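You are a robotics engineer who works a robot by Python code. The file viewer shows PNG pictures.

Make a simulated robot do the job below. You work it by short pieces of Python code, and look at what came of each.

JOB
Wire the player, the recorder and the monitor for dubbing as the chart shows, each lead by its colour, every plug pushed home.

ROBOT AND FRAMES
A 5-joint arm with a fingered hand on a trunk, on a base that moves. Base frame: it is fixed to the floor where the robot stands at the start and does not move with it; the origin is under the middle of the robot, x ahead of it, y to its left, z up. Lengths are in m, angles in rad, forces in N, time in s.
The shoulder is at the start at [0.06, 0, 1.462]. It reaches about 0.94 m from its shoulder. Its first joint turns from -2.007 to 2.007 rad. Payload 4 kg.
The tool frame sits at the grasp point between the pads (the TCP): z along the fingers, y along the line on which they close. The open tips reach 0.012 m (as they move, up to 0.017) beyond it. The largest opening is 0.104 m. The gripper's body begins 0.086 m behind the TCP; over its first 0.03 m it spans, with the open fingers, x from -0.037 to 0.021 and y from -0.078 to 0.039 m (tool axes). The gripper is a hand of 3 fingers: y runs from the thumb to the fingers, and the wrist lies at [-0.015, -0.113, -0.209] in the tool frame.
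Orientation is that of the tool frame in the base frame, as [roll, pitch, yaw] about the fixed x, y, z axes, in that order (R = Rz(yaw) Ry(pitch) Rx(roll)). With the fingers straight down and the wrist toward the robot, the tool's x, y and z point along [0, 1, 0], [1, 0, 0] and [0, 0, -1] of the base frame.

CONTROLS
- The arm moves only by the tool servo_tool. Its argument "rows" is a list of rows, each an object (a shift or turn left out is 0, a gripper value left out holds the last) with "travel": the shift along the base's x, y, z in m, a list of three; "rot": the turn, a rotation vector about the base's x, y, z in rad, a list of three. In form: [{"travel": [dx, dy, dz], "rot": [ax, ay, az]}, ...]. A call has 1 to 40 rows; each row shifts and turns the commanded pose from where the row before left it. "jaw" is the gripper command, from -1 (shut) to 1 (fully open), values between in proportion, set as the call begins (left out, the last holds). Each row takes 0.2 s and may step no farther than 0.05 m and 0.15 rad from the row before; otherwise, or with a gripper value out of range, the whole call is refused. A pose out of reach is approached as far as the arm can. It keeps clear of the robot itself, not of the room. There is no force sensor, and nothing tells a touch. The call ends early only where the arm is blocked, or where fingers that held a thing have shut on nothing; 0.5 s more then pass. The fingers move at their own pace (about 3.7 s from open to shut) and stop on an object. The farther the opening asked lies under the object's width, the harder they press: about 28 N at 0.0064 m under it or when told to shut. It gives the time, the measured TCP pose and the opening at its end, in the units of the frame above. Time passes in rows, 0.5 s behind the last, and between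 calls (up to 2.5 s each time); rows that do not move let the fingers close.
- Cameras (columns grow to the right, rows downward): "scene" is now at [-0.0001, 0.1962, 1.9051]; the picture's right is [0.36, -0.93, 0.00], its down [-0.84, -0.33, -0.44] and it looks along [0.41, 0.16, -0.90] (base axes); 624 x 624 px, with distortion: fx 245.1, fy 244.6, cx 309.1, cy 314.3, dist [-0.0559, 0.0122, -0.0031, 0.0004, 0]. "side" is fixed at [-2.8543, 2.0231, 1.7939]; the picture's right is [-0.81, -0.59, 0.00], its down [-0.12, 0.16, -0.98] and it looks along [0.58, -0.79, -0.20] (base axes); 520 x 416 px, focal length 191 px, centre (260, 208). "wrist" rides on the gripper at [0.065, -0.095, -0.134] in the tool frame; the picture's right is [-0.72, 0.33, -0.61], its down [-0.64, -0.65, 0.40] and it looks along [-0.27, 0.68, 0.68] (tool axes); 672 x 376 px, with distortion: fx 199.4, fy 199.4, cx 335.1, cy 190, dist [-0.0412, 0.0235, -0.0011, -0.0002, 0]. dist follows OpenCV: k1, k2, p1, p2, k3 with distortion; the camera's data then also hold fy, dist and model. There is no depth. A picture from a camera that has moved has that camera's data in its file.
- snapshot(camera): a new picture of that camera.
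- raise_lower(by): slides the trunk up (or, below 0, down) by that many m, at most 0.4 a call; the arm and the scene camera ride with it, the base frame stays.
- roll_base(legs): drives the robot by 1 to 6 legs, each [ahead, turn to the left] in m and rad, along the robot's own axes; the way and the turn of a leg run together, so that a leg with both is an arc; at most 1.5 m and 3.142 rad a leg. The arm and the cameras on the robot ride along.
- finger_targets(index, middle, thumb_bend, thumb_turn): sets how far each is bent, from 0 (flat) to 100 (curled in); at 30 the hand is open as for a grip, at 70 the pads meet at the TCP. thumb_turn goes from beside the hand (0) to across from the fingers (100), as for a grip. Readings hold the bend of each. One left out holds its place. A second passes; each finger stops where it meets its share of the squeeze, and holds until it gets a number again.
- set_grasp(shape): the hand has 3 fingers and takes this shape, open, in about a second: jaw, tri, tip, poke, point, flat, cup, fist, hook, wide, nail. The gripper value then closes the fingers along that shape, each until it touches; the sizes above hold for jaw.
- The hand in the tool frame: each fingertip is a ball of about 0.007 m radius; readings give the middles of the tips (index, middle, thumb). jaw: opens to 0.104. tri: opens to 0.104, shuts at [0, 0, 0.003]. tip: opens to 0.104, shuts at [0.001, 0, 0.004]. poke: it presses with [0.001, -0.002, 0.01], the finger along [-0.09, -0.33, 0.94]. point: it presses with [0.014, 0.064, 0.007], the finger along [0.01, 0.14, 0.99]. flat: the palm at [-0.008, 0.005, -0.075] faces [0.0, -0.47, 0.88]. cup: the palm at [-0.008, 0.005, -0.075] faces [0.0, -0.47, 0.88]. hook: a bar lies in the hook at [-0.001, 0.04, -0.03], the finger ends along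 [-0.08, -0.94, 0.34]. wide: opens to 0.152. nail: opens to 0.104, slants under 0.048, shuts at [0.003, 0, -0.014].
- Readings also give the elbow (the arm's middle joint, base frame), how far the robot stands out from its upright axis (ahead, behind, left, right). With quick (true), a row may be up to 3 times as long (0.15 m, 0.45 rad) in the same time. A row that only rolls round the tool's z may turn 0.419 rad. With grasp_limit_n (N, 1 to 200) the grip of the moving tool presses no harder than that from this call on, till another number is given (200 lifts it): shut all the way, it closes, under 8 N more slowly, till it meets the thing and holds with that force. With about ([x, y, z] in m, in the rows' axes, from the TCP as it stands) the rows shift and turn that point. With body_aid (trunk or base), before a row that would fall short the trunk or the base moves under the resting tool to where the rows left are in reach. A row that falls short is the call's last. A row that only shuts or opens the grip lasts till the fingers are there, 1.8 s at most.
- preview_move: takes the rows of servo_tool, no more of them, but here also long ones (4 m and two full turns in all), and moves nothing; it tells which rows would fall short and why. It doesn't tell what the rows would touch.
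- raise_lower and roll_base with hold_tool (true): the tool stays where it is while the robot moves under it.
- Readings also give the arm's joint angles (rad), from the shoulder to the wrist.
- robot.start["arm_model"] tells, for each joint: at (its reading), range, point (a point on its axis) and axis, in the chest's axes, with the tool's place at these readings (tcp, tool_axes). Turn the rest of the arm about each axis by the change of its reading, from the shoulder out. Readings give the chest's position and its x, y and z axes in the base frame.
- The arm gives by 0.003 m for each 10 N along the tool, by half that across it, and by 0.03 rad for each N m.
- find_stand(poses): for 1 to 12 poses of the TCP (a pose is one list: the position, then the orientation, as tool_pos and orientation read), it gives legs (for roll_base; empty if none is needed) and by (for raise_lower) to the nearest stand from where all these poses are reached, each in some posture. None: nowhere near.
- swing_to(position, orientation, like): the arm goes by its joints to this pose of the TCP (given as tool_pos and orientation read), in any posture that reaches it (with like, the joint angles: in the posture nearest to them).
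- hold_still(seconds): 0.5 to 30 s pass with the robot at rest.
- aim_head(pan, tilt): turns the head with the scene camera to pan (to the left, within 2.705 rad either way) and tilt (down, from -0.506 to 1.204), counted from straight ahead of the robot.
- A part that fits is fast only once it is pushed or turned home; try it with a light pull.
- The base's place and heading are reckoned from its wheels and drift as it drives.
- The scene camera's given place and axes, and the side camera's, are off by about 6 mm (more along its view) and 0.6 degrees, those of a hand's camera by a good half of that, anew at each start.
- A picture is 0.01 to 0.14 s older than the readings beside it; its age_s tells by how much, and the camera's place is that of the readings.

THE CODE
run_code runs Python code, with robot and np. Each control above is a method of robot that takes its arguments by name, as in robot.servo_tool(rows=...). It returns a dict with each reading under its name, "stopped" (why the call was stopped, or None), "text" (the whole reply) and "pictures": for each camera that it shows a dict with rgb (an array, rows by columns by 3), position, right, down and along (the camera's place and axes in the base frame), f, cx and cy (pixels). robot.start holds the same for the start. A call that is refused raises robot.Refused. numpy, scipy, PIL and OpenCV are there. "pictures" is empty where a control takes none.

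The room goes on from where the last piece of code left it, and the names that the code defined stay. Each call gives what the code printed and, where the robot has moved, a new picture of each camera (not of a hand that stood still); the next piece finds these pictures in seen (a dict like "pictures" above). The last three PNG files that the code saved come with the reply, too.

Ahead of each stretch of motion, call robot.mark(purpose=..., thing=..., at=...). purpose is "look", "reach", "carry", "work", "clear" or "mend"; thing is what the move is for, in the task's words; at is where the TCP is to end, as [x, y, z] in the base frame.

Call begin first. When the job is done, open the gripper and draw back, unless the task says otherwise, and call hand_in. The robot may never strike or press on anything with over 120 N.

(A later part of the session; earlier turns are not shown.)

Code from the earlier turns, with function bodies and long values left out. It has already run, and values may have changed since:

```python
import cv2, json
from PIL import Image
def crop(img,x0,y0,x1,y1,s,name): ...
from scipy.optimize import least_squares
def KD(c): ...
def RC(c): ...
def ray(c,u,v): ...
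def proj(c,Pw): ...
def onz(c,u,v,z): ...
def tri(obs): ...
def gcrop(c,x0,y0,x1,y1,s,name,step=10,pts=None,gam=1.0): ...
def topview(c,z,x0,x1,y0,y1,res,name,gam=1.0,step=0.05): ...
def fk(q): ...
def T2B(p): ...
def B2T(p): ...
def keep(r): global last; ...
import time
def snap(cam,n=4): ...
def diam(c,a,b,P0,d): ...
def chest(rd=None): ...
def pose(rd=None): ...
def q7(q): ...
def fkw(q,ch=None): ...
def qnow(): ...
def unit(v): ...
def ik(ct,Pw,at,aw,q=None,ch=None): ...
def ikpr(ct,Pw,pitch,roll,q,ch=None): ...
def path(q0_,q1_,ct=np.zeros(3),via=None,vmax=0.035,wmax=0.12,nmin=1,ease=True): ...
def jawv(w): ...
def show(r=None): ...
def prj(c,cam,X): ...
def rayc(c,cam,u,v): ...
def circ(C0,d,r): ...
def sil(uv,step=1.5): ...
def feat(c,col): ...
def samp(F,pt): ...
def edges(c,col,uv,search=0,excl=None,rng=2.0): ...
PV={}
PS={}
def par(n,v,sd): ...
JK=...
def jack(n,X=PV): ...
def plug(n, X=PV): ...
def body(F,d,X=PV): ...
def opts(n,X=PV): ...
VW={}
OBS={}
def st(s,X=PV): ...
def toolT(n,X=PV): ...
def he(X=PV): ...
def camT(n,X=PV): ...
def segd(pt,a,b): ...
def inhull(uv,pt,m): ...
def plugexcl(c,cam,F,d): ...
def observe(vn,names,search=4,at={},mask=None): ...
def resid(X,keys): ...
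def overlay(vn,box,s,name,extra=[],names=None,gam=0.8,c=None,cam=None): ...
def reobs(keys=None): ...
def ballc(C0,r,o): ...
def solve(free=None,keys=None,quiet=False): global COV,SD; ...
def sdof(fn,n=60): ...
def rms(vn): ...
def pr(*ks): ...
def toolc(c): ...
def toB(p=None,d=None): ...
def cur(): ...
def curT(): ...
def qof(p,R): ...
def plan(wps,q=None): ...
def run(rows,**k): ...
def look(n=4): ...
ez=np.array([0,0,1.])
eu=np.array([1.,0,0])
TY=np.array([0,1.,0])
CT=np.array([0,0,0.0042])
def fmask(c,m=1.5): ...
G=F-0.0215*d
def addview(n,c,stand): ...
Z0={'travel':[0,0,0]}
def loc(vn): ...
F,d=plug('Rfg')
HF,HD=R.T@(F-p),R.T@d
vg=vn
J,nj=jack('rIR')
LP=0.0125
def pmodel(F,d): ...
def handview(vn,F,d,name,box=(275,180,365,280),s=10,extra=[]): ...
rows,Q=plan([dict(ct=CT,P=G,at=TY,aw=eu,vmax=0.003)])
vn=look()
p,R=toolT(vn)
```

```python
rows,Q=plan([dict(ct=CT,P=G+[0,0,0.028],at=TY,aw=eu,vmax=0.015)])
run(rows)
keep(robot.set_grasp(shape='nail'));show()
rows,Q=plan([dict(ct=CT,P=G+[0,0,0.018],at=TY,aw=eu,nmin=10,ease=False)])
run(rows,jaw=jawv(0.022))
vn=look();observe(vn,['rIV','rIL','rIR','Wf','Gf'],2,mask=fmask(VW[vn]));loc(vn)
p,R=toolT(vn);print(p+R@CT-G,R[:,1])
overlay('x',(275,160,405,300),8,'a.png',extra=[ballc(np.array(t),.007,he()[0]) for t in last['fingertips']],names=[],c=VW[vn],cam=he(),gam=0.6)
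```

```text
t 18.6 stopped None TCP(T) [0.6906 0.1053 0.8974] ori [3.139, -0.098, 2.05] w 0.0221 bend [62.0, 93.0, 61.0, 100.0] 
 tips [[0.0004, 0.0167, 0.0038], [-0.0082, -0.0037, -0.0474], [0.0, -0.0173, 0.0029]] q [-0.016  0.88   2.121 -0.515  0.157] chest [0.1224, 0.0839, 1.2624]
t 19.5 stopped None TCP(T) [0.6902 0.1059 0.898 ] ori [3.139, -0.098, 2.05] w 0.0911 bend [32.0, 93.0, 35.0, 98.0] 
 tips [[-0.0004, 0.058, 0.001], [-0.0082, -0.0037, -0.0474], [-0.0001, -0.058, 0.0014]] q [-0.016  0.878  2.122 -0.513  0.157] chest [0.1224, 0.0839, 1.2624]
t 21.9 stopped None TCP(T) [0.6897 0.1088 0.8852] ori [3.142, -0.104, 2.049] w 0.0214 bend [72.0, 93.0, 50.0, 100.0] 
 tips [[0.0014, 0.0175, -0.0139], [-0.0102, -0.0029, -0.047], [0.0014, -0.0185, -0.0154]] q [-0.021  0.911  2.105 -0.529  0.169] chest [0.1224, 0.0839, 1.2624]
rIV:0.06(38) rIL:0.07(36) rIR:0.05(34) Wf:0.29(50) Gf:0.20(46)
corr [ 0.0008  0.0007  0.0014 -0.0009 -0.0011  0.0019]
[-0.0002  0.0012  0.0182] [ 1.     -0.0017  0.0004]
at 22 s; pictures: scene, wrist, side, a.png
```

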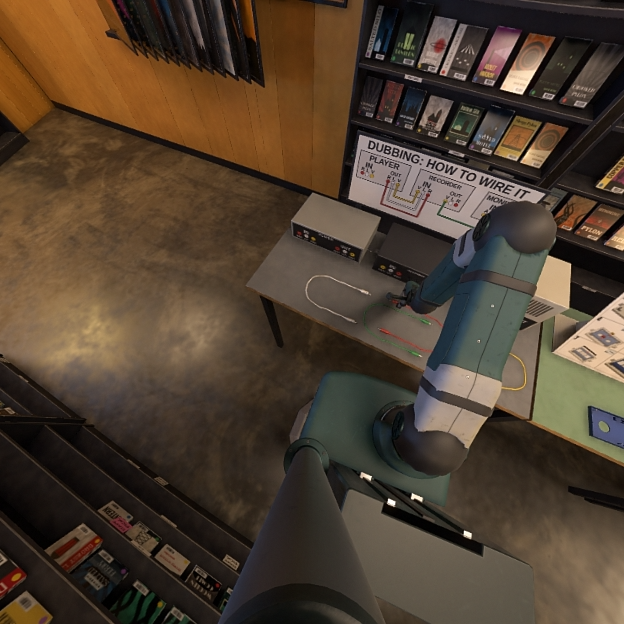

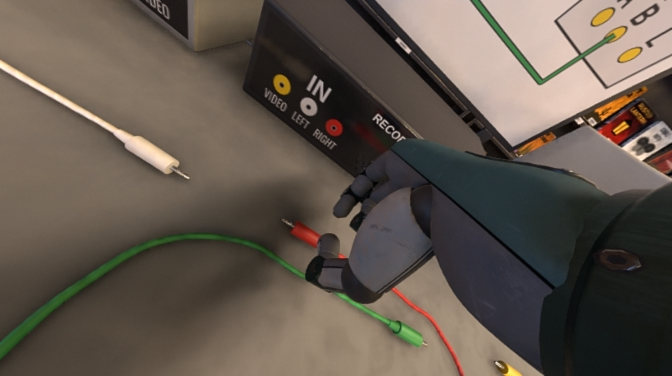

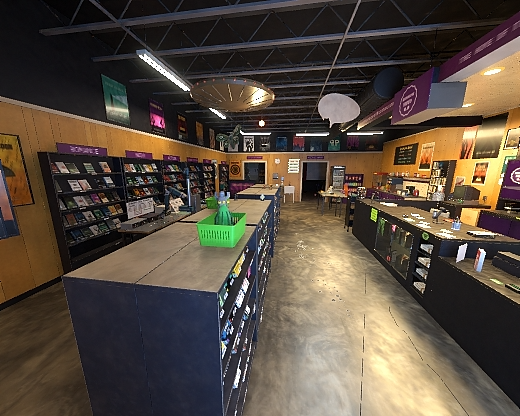

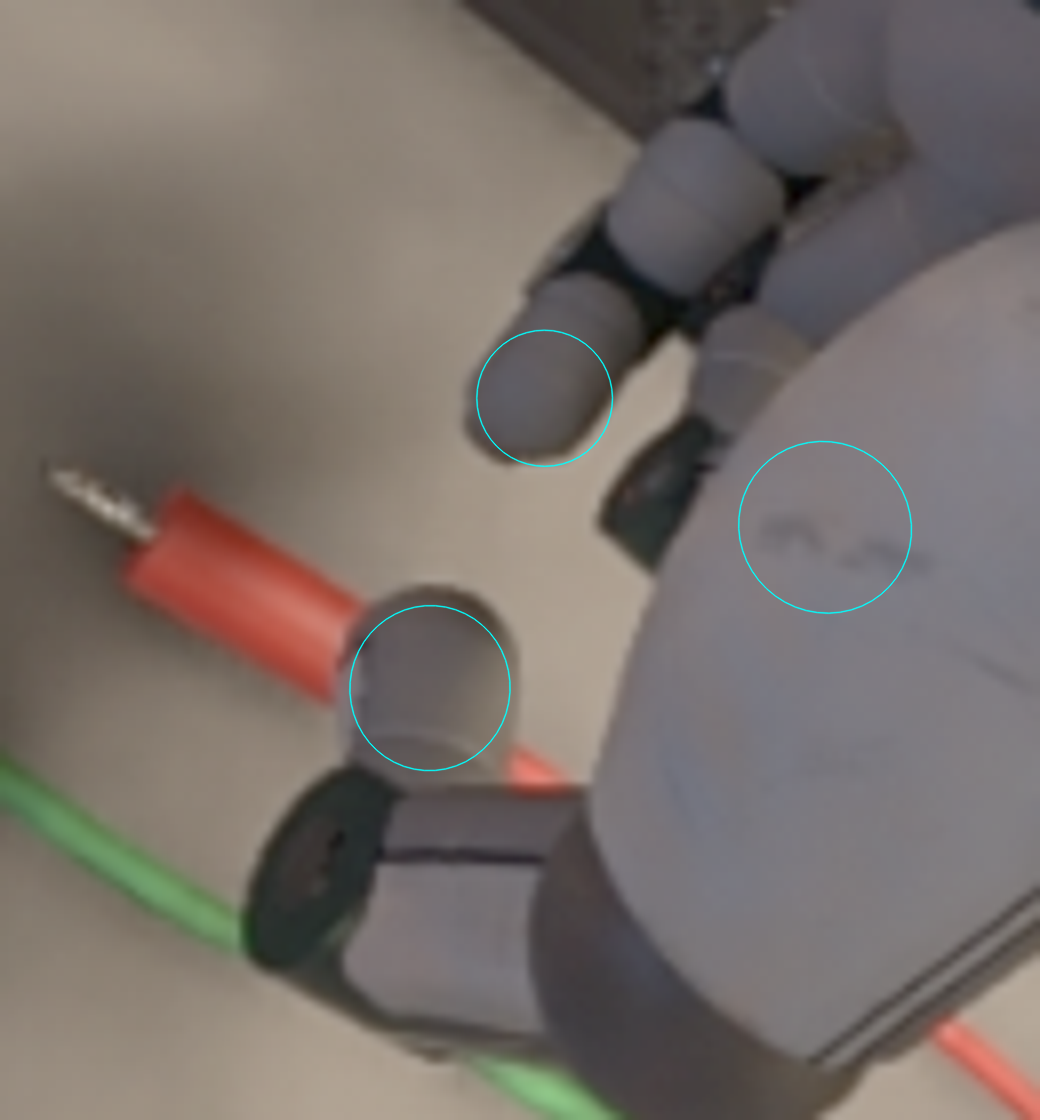

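```python
print(list(VW))
par('Rf2',PV['Rf'],[.003,.003,.1])
for i in range(2):
    for v in list(VW)[-2:]: observe(v,['Rf2'],2-2*i,mask=(lambda pt:pt[:,0]>316) if v==vn else fmask(VW[v]))
    solve(['Rf2'],[k for k in OBS if k[1]=='Rf2'],quiet=True)
pr('Rf2');rms(vn)
CN=np.array([0.0018,-0.0003,-0.0146])
F,d=plug('Rf2');G=F-0.0205*d;G[2]=PV['zt'][0]+0.0045
rows,Q=plan([dict(ct=CN,P=G,at=TY,aw=eu,vmax=0.009)])
run(rows)
run([Z0]*3,jaw=-1,grasp_limit_n=5)
vn=look();observe(vn,['rIV','rIL','rIR','Wf','Gf'],2);loc(vn)
p,R=toolT(vn);print(p+R@CN-G,R[:,1])
overlay('x',(285,170,385,280),9,'a.png',extra=[ballc(np.array(t),.007,he()[0]) for t in last['fingertips']]+pmodel(R.T@(F-p),R.T@d),names=[],c=VW[vn],cam=he(),gam=0.6)
```

```text
['1', '2', '3', '4', '5', '7', '8', '9', '10']
Rf2 [0.6902 0.1304 1.5472] [0.0002 0.0003 0.0094]
rIV:0.06(38) rIL:0.07(36) rIR:0.05(34) Wf:0.29(50) Gf:0.20(46) Rf2:0.55(40)
t 23.1 stopped None TCP(T) [0.6892 0.1097 0.853 ] ori [3.141, -0.103, 2.051] w 0.0219 bend [72.0, 93.0, 50.0, 100.0] 
 tips [[0.0014, 0.0175, -0.0139], [-0.0102, -0.0029, -0.047], [0.0013, -0.0187, -0.0146]] q [-0.026  1.014  2.053 -0.578  0.173] chest [0.1222, 0.0836, 1.2625]
t 24.8 stopped None TCP(T) [0.6894 0.1098 0.8527] ori [3.14, -0.103, 2.051] w 0.0076 bend [75.0, 98.0, 50.0, 100.0] 
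 tips [[0.0043, 0.0098, -0.0142], [-0.0074, -0.0038, -0.0538], [0.003, -0.0127, -0.0161]] q [-0.026  1.014  2.053 -0.579  0.173] chest [0.1222, 0.0837, 1.2624]
rIV:0.07(46) rIL:0.10(43) rIR:0.08(41) Wf:0.24(50) Gf:0.50(48)
corr [-0.0006  0.0002  0.0012 -0.0006 -0.0012 -0.0003]
[0.0002 0.0011 0.0021] [ 1.     -0.0016  0.0015]
at 25 s; pictures: scene, wrist, side, a.png
```

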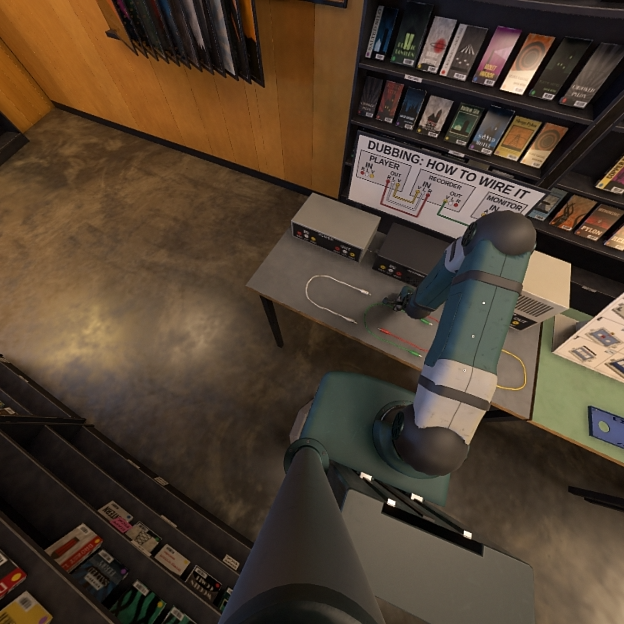

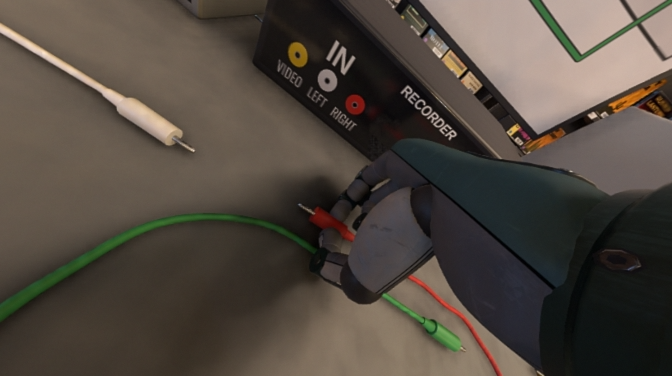

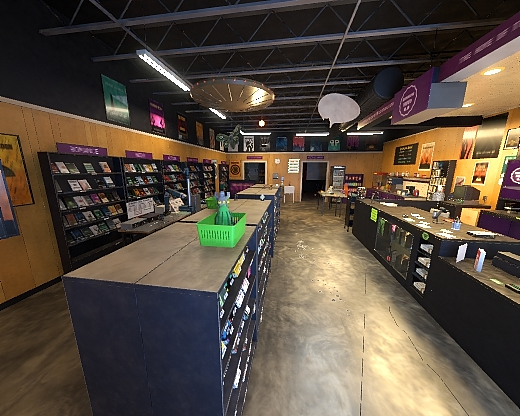

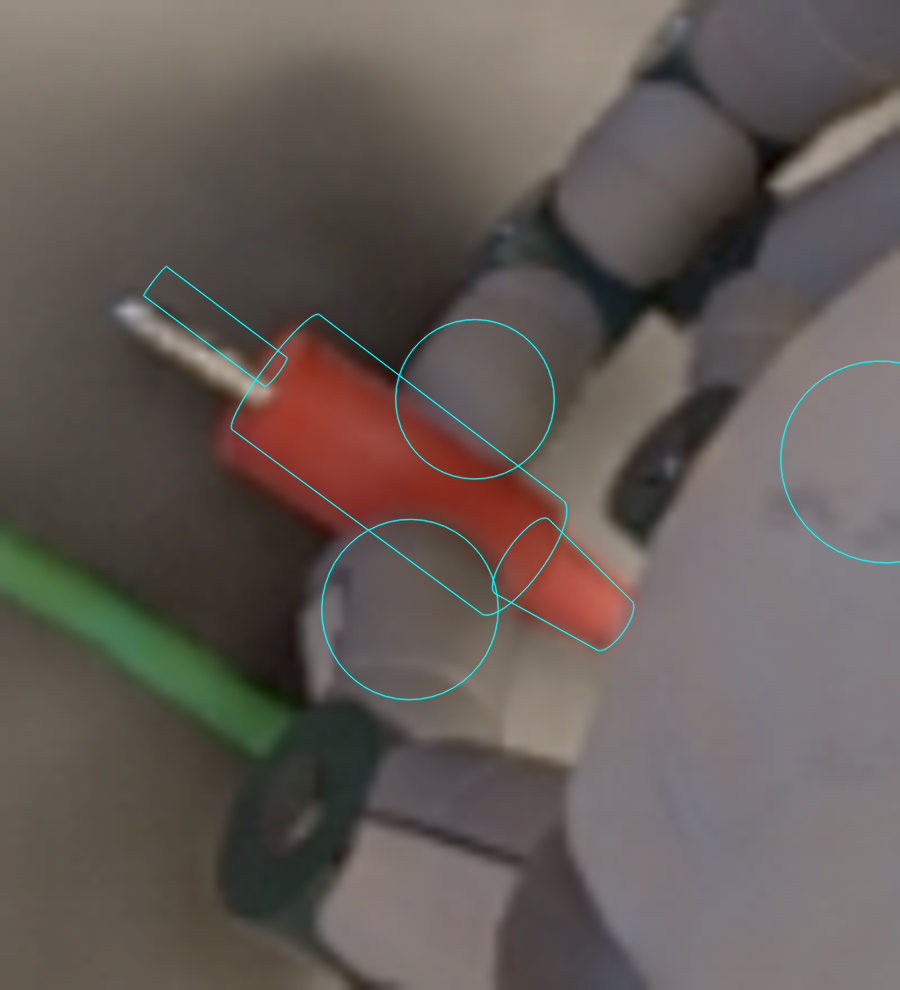

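```python
def nmask(c,m=1.2):
    ft=np.array(c['rd']['fingertips']);o=he()[0]
    B=prj(c,he(),np.vstack([ballc(ft[2],.0085,o),ballc(ft[2]+[0,-.016,-.008],.009,o)]))
    E=np.array([[347,258],[354,235],[365,212],[385,193],[410,186],[440,240],[370,295]],float)
    return lambda pt:inhull(B,pt,m)|inhull(E,pt,m)
def ontable(vn,n,init):
    par(n,init,[.004,.004,.2])
    for i in range(4):
        observe(vn,[n],2*(i==0),mask=nmask(VW[vn]));solve([n],[(vn,n)],quiet=True)
    rms(vn);pr(n);p,R=toolT(vn);F,d=plug(n);return R.T@(F-p),R.T@d
HF,HD=ontable(vn,'Rf3',PV['Rf2']+[-.002,0,.08]);print(HF,HD)
run([Z0],jaw=-1,grasp_limit_n=16)
vg=vn=look();observe(vn,['rIV','rIL','rIR','Wf'],2);loc(vn)
HF,HD=ontable(vn,'Rf4',PV['Rf3']);print(HF,HD)
robot.mark(purpose='carry',thing='red lead, plug for recorder IN RIGHT',at=toB(J-0.022*nj).tolist())
rows,Q=plan([dict(ct=CN,P=G+[0.002,0.002,0.03],at=TY,aw=eu,vmax=0.009)])
run(rows)
vn=look();observe(vn,['rIV','rIL','rIR','Wf'],2);loc(vn)
BX=(285,175,375,270)
handview(vg,HF,HD,'a.png',BX);handview(vn,HF,HD,'b.png',BX)
```

```text
rIV:0.07(46) rIL:0.10(43) rIR:0.08(41) Wf:0.24(50) Gf:0.50(48) Rf3:0.12(35)
Rf3 [0.6875 0.1308 1.6263] [0.0002 0.0003 0.0112]
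[ 0.0214 -0.0027 -0.0119] [ 0.993  -0.057   0.1038]
t 25.5 stopped None TCP(T) [0.6894 0.1098 0.8527] ori [3.14, -0.103, 2.051] w 0.0058 bend [75.0, 100.0, 50.0, 100.0] 
 tips [[0.0034, 0.0079, -0.0142], [-0.0087, -0.0037, -0.0579], [0.0018, -0.0129, -0.016]] q [-0.026  1.014  2.053 -0.579  0.173] chest [0.1222, 0.0837, 1.2624]
rIV:0.07(46) rIL:0.10(43) rIR:0.09(41) Wf:0.21(50)
corr [-0.0002  0.0002  0.0011  0.0001 -0.0015  0.0009]
rIV:0.07(46) rIL:0.10(43) rIR:0.09(41) Wf:0.21(50) Rf4:0.33(36)
Rf4 [0.6866 0.131  1.6348] [0.0002 0.0003 0.0122]
[ 0.0217 -0.0038 -0.0119] [ 0.9925 -0.0644  0.1043]
t 26.9 stopped None TCP(T) [0.6926 0.1123 0.8801] ori [3.142, -0.102, 2.058] w 0.0055 bend [75.0, 100.0, 50.0, 100.0] 
 tips [[0.0062, 0.0078, -0.0146], [-0.0082, -0.0018, -0.0593], [0.0023, -0.0128, -0.016]] q [-0.028  0.93   2.089 -0.532  0.168] chest [0.1224, 0.0839, 1.2624]
rIV:0.06(39) rIL:0.09(37) rIR:0.06(35) Wf:0.30(50)
corr [ 0.0009  0.0009  0.0005 -0.0003 -0.001   0.0003]
at 27 s; pictures: scene, wrist, side, a.png, b.png
```

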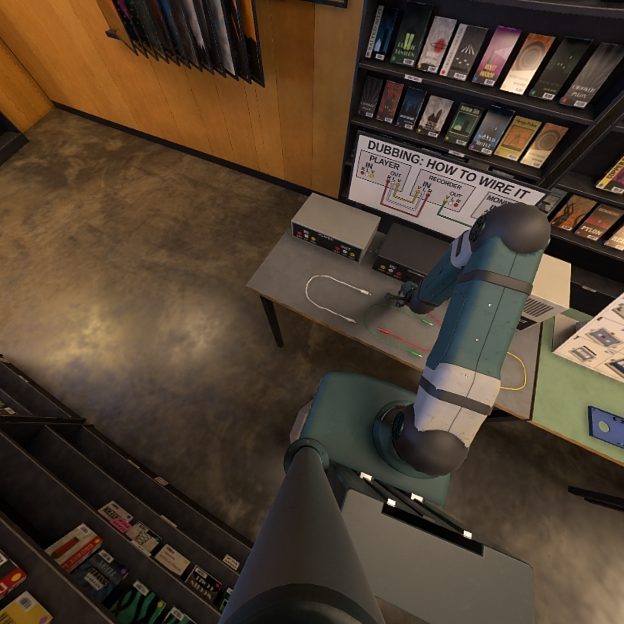

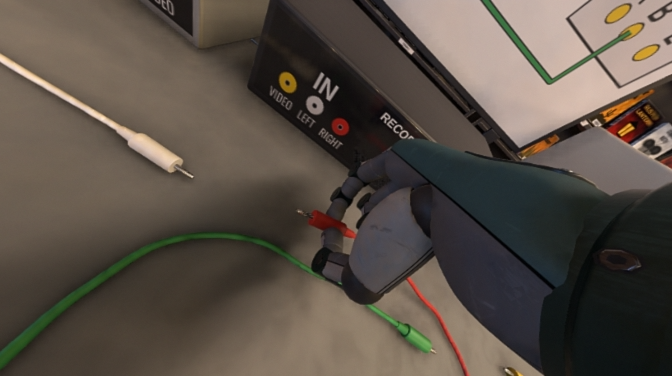

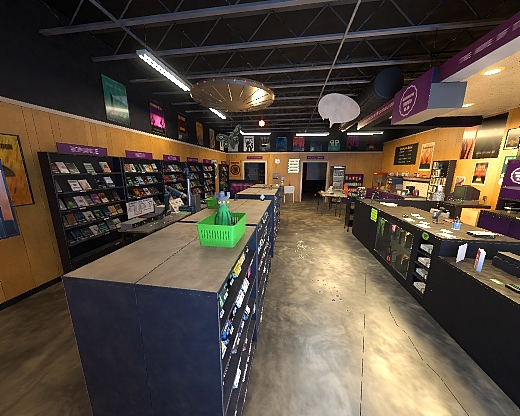

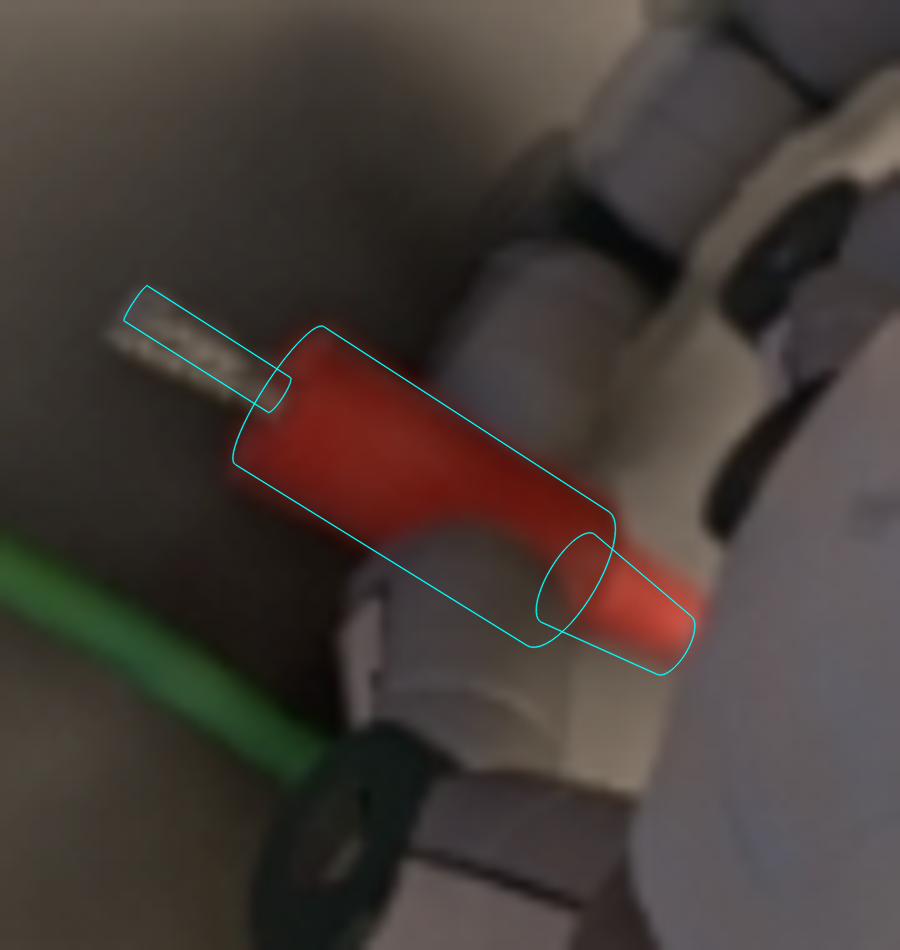

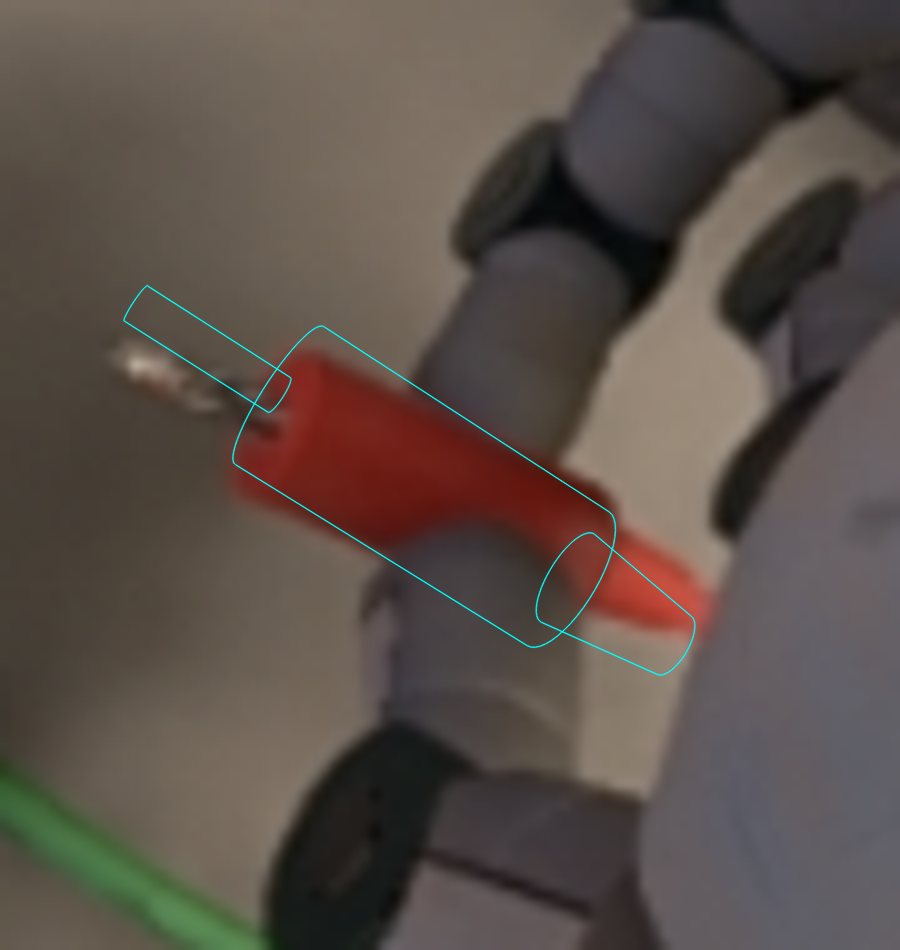

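```python
for k in [k for k in OBS if k[1] in('Rf4','Rf3','Rfg','Rf2') or k==('11','Gf')]: del OBS[k]
for k in ('Rf4','Rf3','Rfg','Rf2'): del PV[k]
t=time.time();solve(quiet=True);print(time.time()-t);pr(*PV)
def tile(names,out):
    ims=[Image.open(n) for n in names];W=sum(i.width for i in ims);H=max(i.height for i in ims);o=Image.new('RGB',(W,H));x=0
    for i in ims:o.paste(i,(x,0));x+=i.width
    o.save(out)
def zoomplug(v,n,name,s=10):
    m=pmodel(*plug(n));uv=prj(VW[v],camT(v),np.vstack(m));a=uv.min(0).astype(int)-6;b=uv.max(0).astype(int)+7
    overlay(v,(a[0],a[1],b[0],b[1]),s,name,extra=m,names=[])
zoomplug('11','Wf','a.png');zoomplug('3','Rn','b.png');zoomplug('1','Gn','c.png',12)
```

```text
8.182923078536987
he [-0.0048  0.0095  0.0057  0.0046 -0.0012 -0.0038] [0.0006 0.0007 0.0008 0.0017 0.0009 0.0026]
zt [0.8602] [0.0011]
zj [0.8993] [0.001]
Rj [0.0096] [0.]
Rb [0.006] [0.0001]
Lb [0.0271] [0.0002]
bj [0.0801] [0.0294]
bp [-0.2779] [0.0979]
rec [0.7969 0.097  0.0166] [0.0009 0.0005 0.003 ]
ply [0.7923 0.3907 0.0153] [0.001  0.0007 0.0029]
mon [ 0.8017 -0.2523  0.0153] [0.0018 0.0012 0.0103]
sp [0.034] [0.0001]
rg [0.0909] [0.0002]
ms [0.0501 0.0597] [0.0006 0.0008]
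pg [0.1819] [0.0006]
zm [0.0005] [0.0006]
st1 [ 0.  0. -0.] [0. 0. 0.]
v1 [-0.0006 -0.      0.0001  0.0011 -0.0001 -0.0004] [0.0005 0.0005 0.0005 0.0012 0.0013 0.0012]
v2 [ 0.0002 -0.0004 -0.0001 -0.0001 -0.0003  0.0009] [0.0005 0.0004 0.0005 0.001  0.0014 0.0009]
v3 [-0.0003 -0.0002 -0.0005  0.0007  0.001   0.0005] [0.0003 0.0003 0.0003 0.001  0.0014 0.0009]
Rf [0.6921 0.1289 1.5508] [0.0008 0.0005 0.0075]
Rn [0.5525 0.1264 1.541 ] [0.0007 0.0007 0.0564]
Gf [ 0.664  -0.0273 -1.554 ] [0.0009 0.0008 0.0048]
Gn [ 0.5233 -0.0306 -1.5994] [0.0009 0.001  0.0131]
Wf [ 0.6729  0.2279 -1.5591] [0.0007 0.0005 0.0039]
Wn [ 0.533   0.2276 -1.5768] [0.0007 0.0009 0.0102]
Yf [ 0.6912 -0.1713  1.5802] [0.0013 0.0017 0.0242]
v4 [-0.0004  0.     -0.0009  0.0013  0.0008 -0.0029] [0.0002 0.0002 0.0002 0.0012 0.0014 0.0009]
v5 [ 0.0002 -0.0003 -0.0002 -0.0009  0.0005 -0.0005] [0.0002 0.0002 0.0002 0.0011 0.0013 0.0008]
v7 [ 0.0003 -0.0011 -0.     -0.0012  0.     -0.0001] [0.0002 0.0002 0.0002 0.0011 0.0013 0.0008]
v8 [-0.0003  0.0009 -0.0009  0.0003  0.0001  0.0001] [0.0002 0.0002 0.0002 0.0012 0.0014 0.0008]
v9 [ 0.0006 -0.0001  0.0007 -0.0009 -0.0004  0.0013] [0.0002 0.0002 0.0002 0.0011 0.0013 0.0008]
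v10 [ 0.0006  0.0005  0.0009 -0.0007 -0.0006  0.0012] [0.0002 0.0002 0.0002 0.0012 0.0013 0.0008]
v11 [-0.0006 -0.0001  0.0005  0.0004 -0.0006  0.0002] [0.0003 0.0002 0.0003 0.0012 0.0014 0.0013]
v12 [-0.0004  0.      0.0005  0.0004 -0.0006  0.0002] [0.0003 0.0002 0.0003 0.0012 0.0014 0.0013]
v13 [ 0.0007  0.0007  0.     -0.0002 -0.0003  0.0001] [0.0003 0.0002 0.0003 0.0013 0.0015 0.0012]
at 27 s; pictures: a.png, b.png, c.png
```

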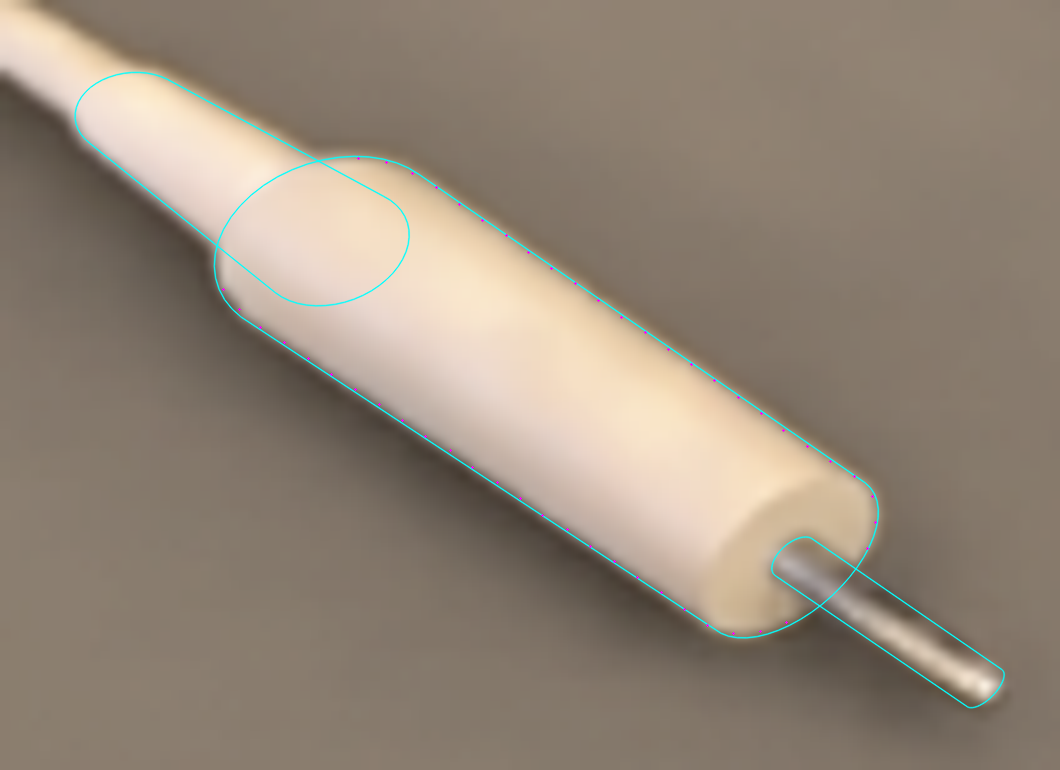

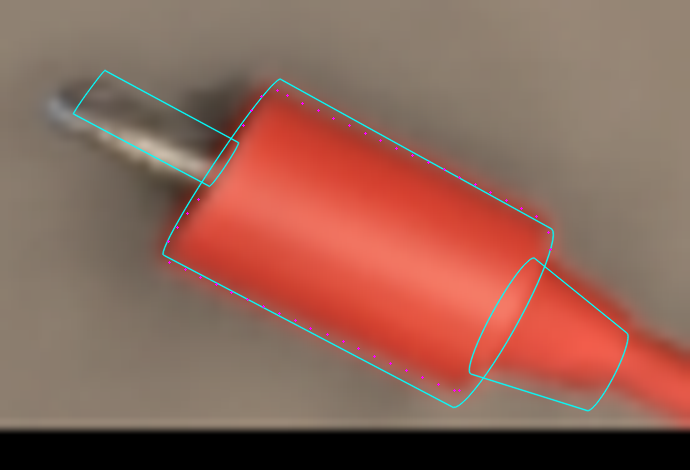

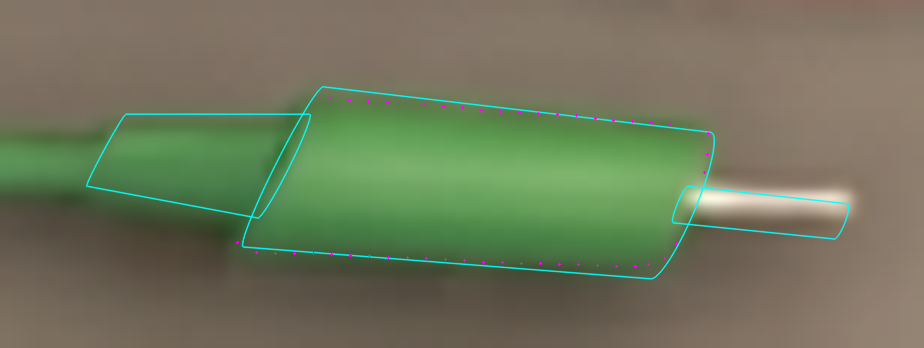

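```python
def sdist(uv,e):
    i=cv2.convexHull(uv.astype('float32'),returnPoints=False)[:,0];h=uv[i];dd=np.roll(h,-1,0)-h;L=np.linalg.norm(dd,axis=1);k=L>1e-6;h=h[k];dd=dd[k]/L[k,None]
    n=np.stack([dd[:,1],-dd[:,0]],1);n*=np.sign(((h-h.mean(0))*n).sum())
    return (e@n.T-(h*n).sum(1)).max(1)
par('bw',0,.3)
def bkey(n): return 'bj' if n in JK else ('bw' if n[0]=='W' else 'bp')
def resid(X,keys):
    out=[];cams={};ob={}
    for vn,n in keys:
        if vn not in cams: cams[vn]=camT(vn,X)
        if n not in ob: ob[n]=opts(n,X)
        out.append(X[bkey(n)][0]-sdist(prj(VW[vn],cams[vn],ob[n]),OBS[vn,n][0]))
    return out
solve();pr(*[k for k in PV if k[0]!='v'])
LP=0.013
def fithand(vn,col,F0,d0,sdz=.0007,sdd=.15,pin=None,mask=None,P0=None,it=4,search=2):
    """plug in the tool frame; pin: optional pixel of the pin's end"""
    c=VW[vn];cam=he();ft=np.array(c['rd']['fingertips']);mask=mask or nmask(c)
    P0=(ft[0]*.53+ft[2]*.47+[0,0,.0007]) if P0 is None else P0
    s0=(F0-P0)@d0;a=unit(np.cross([0,0,1],d0));b=np.cross(d0,a);bias=PV[bkey(col.upper())][0]
    def un(x):
        d=unit(d0+x[3]*a+x[4]*b);return P0+x[1]*a+x[2]*b+(s0+x[0])*d,d
    x=np.array([0,(F0-P0)@a,(F0-P0)@b,0,0])
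    for i in range(it):
        m=[prj(c,cam,M) for M in pmodel(*un(x))]
        e1,_,sh=edges(c,col,m[0],search*(i==0),lambda p:mask(p)|inhull(m[1],p,1)|inhull(m[2],p,1))
        F,d=un(x);end=prj(c,cam,circ(F-(PV['Lb'][0]+.0105)*d,d,.0026))
        try: e2,_,_=edges(c,col,m[2]+sh,0,lambda p:mask(p)|inhull(m[0]+sh,p,1.5)|inhull(end+sh,p,1))
        except Exception: e2=np.zeros((0,2))
        def f(x):
            F,d=un(x);m=[prj(c,cam,M) for M in pmodel(F,d)]
            o=[(sdist(m[0],e1)-bias-x[5])/.45,(sdist(m[2],e2)-bias-x[5])/.6,[x[1]/.001,x[2]/sdz,x[3]/.3,x[4]/sdd,x[5]/.15]]
            if pin is not None: o.append((prj(c,cam,F+(LP-.0012)*d)[0]-pin)/.35)
            return np.concatenate(o)
        so=least_squares(f,np.r_[x[:5],0],x_scale=[.001]*3+[.03]*2+[.2],loss='soft_l1');x=so.x
    F,d=un(x);sd=np.sqrt(np.diag(np.linalg.inv(so.jac.T@so.jac)))
    print('in hand F',F,'d',d,'tip',F+LP*d,'grip s %.4f'%(s0+x[0]),'off',x[1:3],'sd',sd,'n',len(e1),len(e2),'rms %.2f'%np.sqrt(np.mean(so.fun**2)))
    return F,d
a=fithand('11','r',HF,HD);b=fithand('12','r',HF,HD);HF,HD=fithand('13','r',HF,HD)
handview('11',*a,'a.png',BX);handview('12',*b,'b.png',BX);handview('13',HF,HD,'c.png',BX)
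```

```text
1/rIR:0.11 1/rOV:0.09 1/rOL:0.05 1/rOR:0.09 1/mA:0.07 1/mB:0.11 1/mL:0.09 1/Rf:0.21 1/Gf:0.19 1/Gn:0.11 1/Yf:0.19 2/pIR:0.20 2/pIL:0.12 2/pIV:0.12 2/pOR:0.16 2/pOL:0.16 2/pOV:0.09 2/rIV:0.08 2/rIL:0.15 2/rIR:0.17 2/rOV:0.09 2/mA:0.15 2/Rf:0.09 2/Rn:0.14 2/Gf:0.15 2/Wf:0.28 2/Wn:0.16 2/Yf:0.36 3/pOR:0.14 3/pOL:0.07 3/pOV:0.07 3/rIV:0.07 3/rIL:0.09 3/rIR:0.07 3/Rf:0.17 3/Rn:0.15 3/Gf:0.22 3/Wf:0.26 3/Yf:0.28 4/rIV:0.07 4/rIL:0.07 4/rIR:0.06 4/Wf:0.11 4/Rf:0.11 4/Gf:0.20 5/rIV:0.06 5/rIL:0.09 5/rIR:0.06 5/Wf:0.08 5/Rf:0.17 5/Gf:0.21 7/rIV:0.07 7/rIL:0.09 7/rIR:0.07 7/Wf:0.10 7/Gf:0.22 8/rIV:0.07 8/rIL:0.07 8/rIR:0.05 8/Wf:0.08 8/Gf:0.22 9/rIV:0.07 9/rIL:0.09 9/rIR:0.07 9/Wf:0.11 9/Gf:0.23 10/rIV:0.07 10/rIL:0.06 10/rIR:0.05 10/Wf:0.11 10/Gf:0.20 11/rIV:0.07 11/rIL:0.09 11/rIR:0.08 11/Wf:0.10 12/rIV:0.08 12/rIL:0.09 12/rIR:0.08 12/Wf:0.08 13/rIV:0.06 13/rIL:0.09 13/rIR:0.06 13/Wf:0.13
he [-0.0048  0.0095  0.0057  0.0047 -0.001  -0.0037] [0.0006 0.0007 0.0008 0.0017 0.0009 0.0026]
zt [0.8603] [0.0011]
zj [0.8993] [0.001]
Rj [0.0096] [0.]
Rb [0.0059] [0.0001]
Lb [0.0269] [0.0002]
bj [0.0793] [0.0294]
bp [-0.1415] [0.0845]
rec [0.7969 0.097  0.0162] [0.0009 0.0005 0.003 ]
ply [0.7923 0.3907 0.0151] [0.001  0.0007 0.0029]
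mon [ 0.8016 -0.2522  0.0149] [0.0018 0.0012 0.0104]
sp [0.034] [0.0001]
rg [0.0909] [0.0002]
ms [0.0501 0.0597] [0.0006 0.0008]
pg [0.1819] [0.0006]
zm [0.0004] [0.0006]
st1 [ 0.  0. -0.] [0. 0. 0.]
Rf [0.6915 0.1288 1.5896] [0.0008 0.0005 0.0108]
Rn [0.552  0.1264 1.5822] [0.0007 0.0007 0.0097]
Gf [ 0.6641 -0.0272 -1.5443] [0.0009 0.0008 0.0062]
Gn [ 0.5241 -0.0304 -1.545 ] [0.0009 0.0009 0.0173]
Wf [ 0.6728  0.2281 -1.5618] [0.0007 0.0005 0.0044]
Wn [ 0.5332  0.2279 -1.5589] [0.0007 0.0009 0.017 ]
Yf [ 0.6911 -0.1715  1.5788] [0.0014 0.0019 0.0372]
bw [0.0044] [0.1158]
in hand F [ 0.0214 -0.0027 -0.0118] d [ 0.9913 -0.0513  0.1215] tip [ 0.0343 -0.0033 -0.0103] grip s 0.0180 off [-0.001   0.0004] sd [0.0003 0.0005 0.0007 0.0432 0.065  0.0835] n 35 11 rms 0.36
in hand F [ 0.0216 -0.0042 -0.0116] d [ 0.9852 -0.1122  0.1292] tip [ 0.0344 -0.0057 -0.01  ] grip s 0.0192 off [-0.0002  0.0002] sd [0.0002 0.0004 0.0006 0.0411 0.064  0.0847] n 36 8 rms 0.32
in hand F [ 0.0215 -0.0063 -0.0124] d [ 0.9704 -0.2216  0.0958] tip [ 0.0341 -0.0092 -0.0111] grip s 0.0177 off [-0.0005  0.0005] sd [0.0003 0.0005 0.0008 0.0369 0.0606 0.1034] n 37 8 rms 0.53
at 27 s; pictures: a.png, b.png, c.png
```

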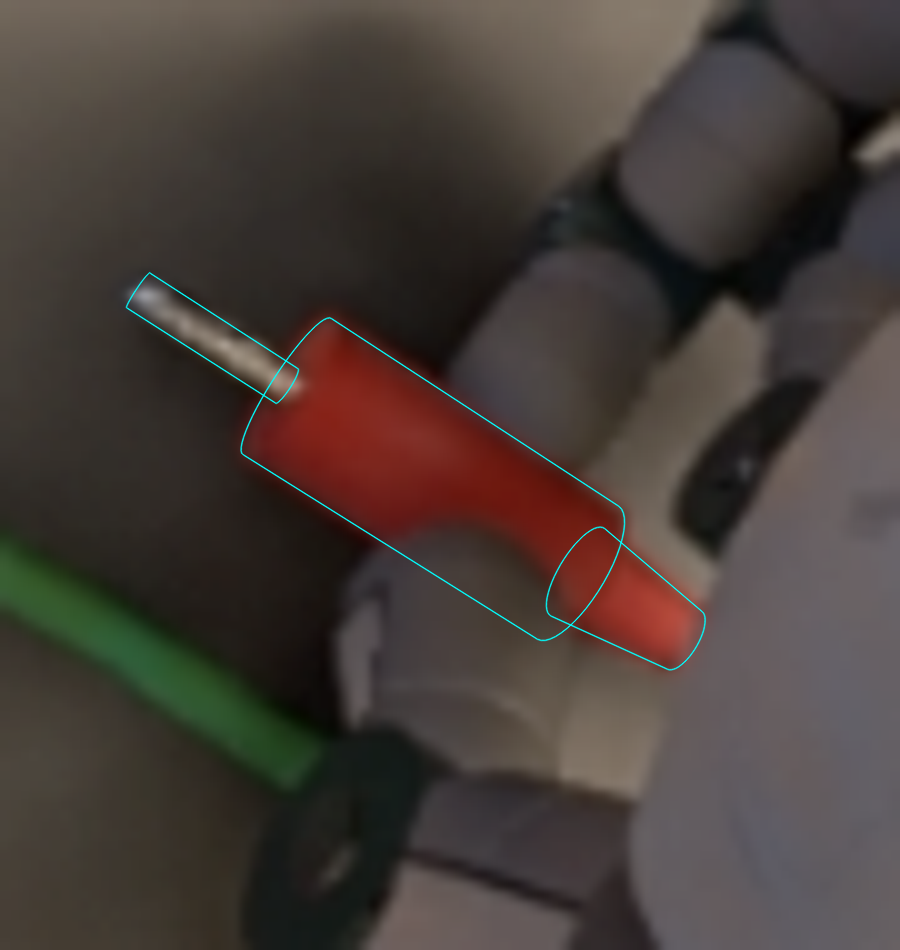

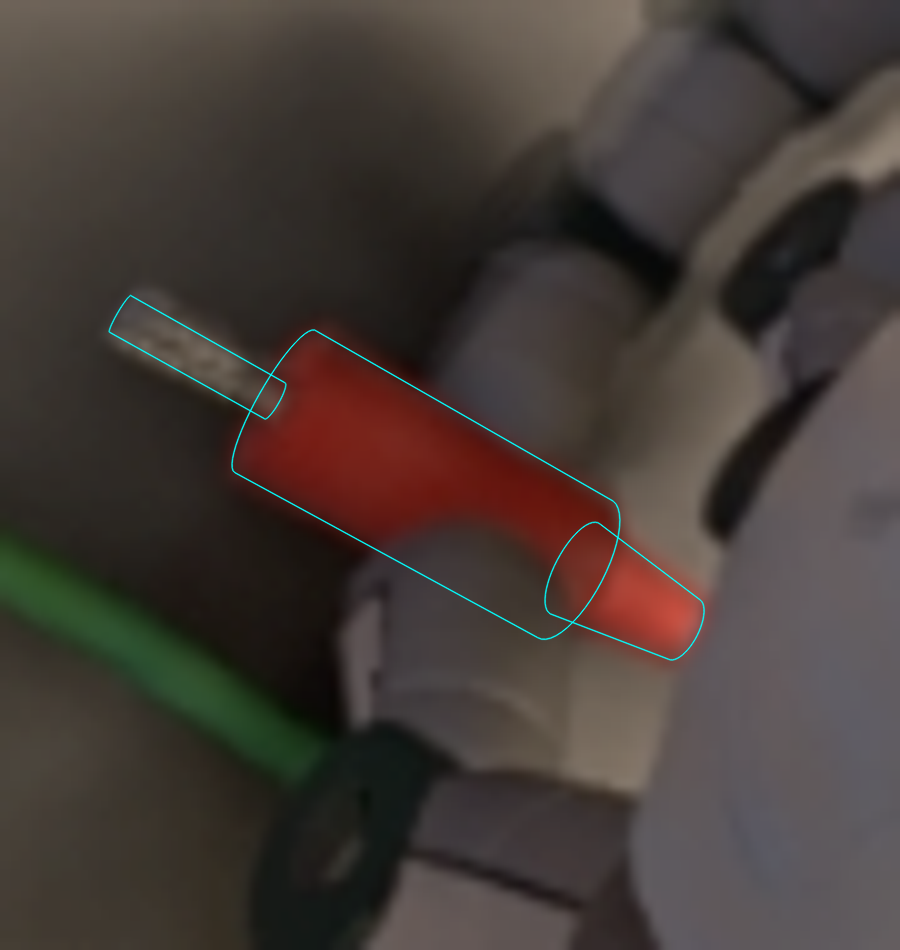

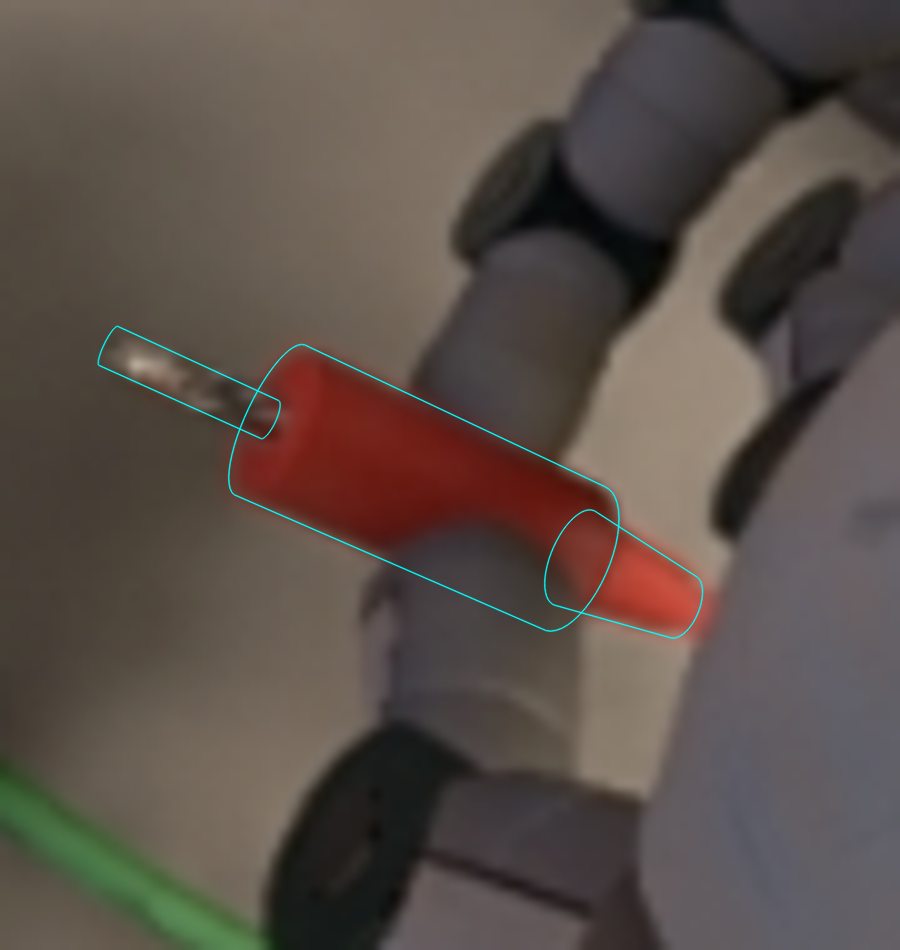

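```python
def aim(jn,gap,off=(0,0),**k):
    J,n=jack(jn);return dict(ct=HF+LP*HD,P=J-gap*n+off[0]*np.cross(ez,n)+off[1]*ez,at=HD,aw=n,**k)
def tiperr(vn,jn,F=None,d=None):
    F=HF if F is None else F;d=HD if d is None else d
    p,R=toolT(vn) if vn else curT();J,n=jack(jn);B=np.array([n,np.cross(ez,n),ez])
    e=B@(p+R@(F+LP*d)-J);print('pin end from jack (in,left,up) mm',(1000*e).round(1),'axis (left,up) deg',np.degrees(B@R@d)[1:].round(1));return e
rows,Q=plan([aim('rIR',0.055,seed=qnow()+[0,0,-.3,.9,1.6],wmax=0.14)]);print(len(rows),Q[-1])
run(rows)
vn=look();HF,HD=fithand(vn,'r',HF,HD);tiperr(vn,'rIR')
handview(vn,HF,HD,'a.png',BX)
overlay(vn,(100,0,500,376),3,'b.png',names=['rIV','rIL','rIR','rOV','rOL','rOR'])
gcrop(VW[vn]['S'],350,240,450,340,10,'c.png',step=20)
```

```text
17 [-0.105   0.9836  1.6706  0.5452  2.0074]
t 30.8 stopped None TCP(T) [0.7067 0.1607 0.8865] ori [-2.52, 0.052, 0.258] w 0.0051 bend [75.0, 100.0, 50.0, 100.0] 
 tips [[0.0062, 0.0078, -0.0146], [-0.0082, -0.0018, -0.0593], [0.0016, -0.0121, -0.0156]] q [-0.11   0.983  1.67   0.548  2.012] chest [0.1224, 0.084, 1.2624]
in hand F [ 0.0208 -0.0077 -0.014 ] d [ 0.9511 -0.3088  0.0046] tip [ 0.0332 -0.0117 -0.014 ] grip s 0.0178 off [-0.0007  0.0003] sd [0.0004 0.0004 0.0007 0.0283 0.0498 0.0862] n 35 5 rms 0.33
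pin end from jack (in,left,up) mm [-55.6   1.8   2.8] axis (left,up) deg [1.2 7.2]
at 31 s; pictures: scene, wrist, side, a.png, b.png, c.png
```

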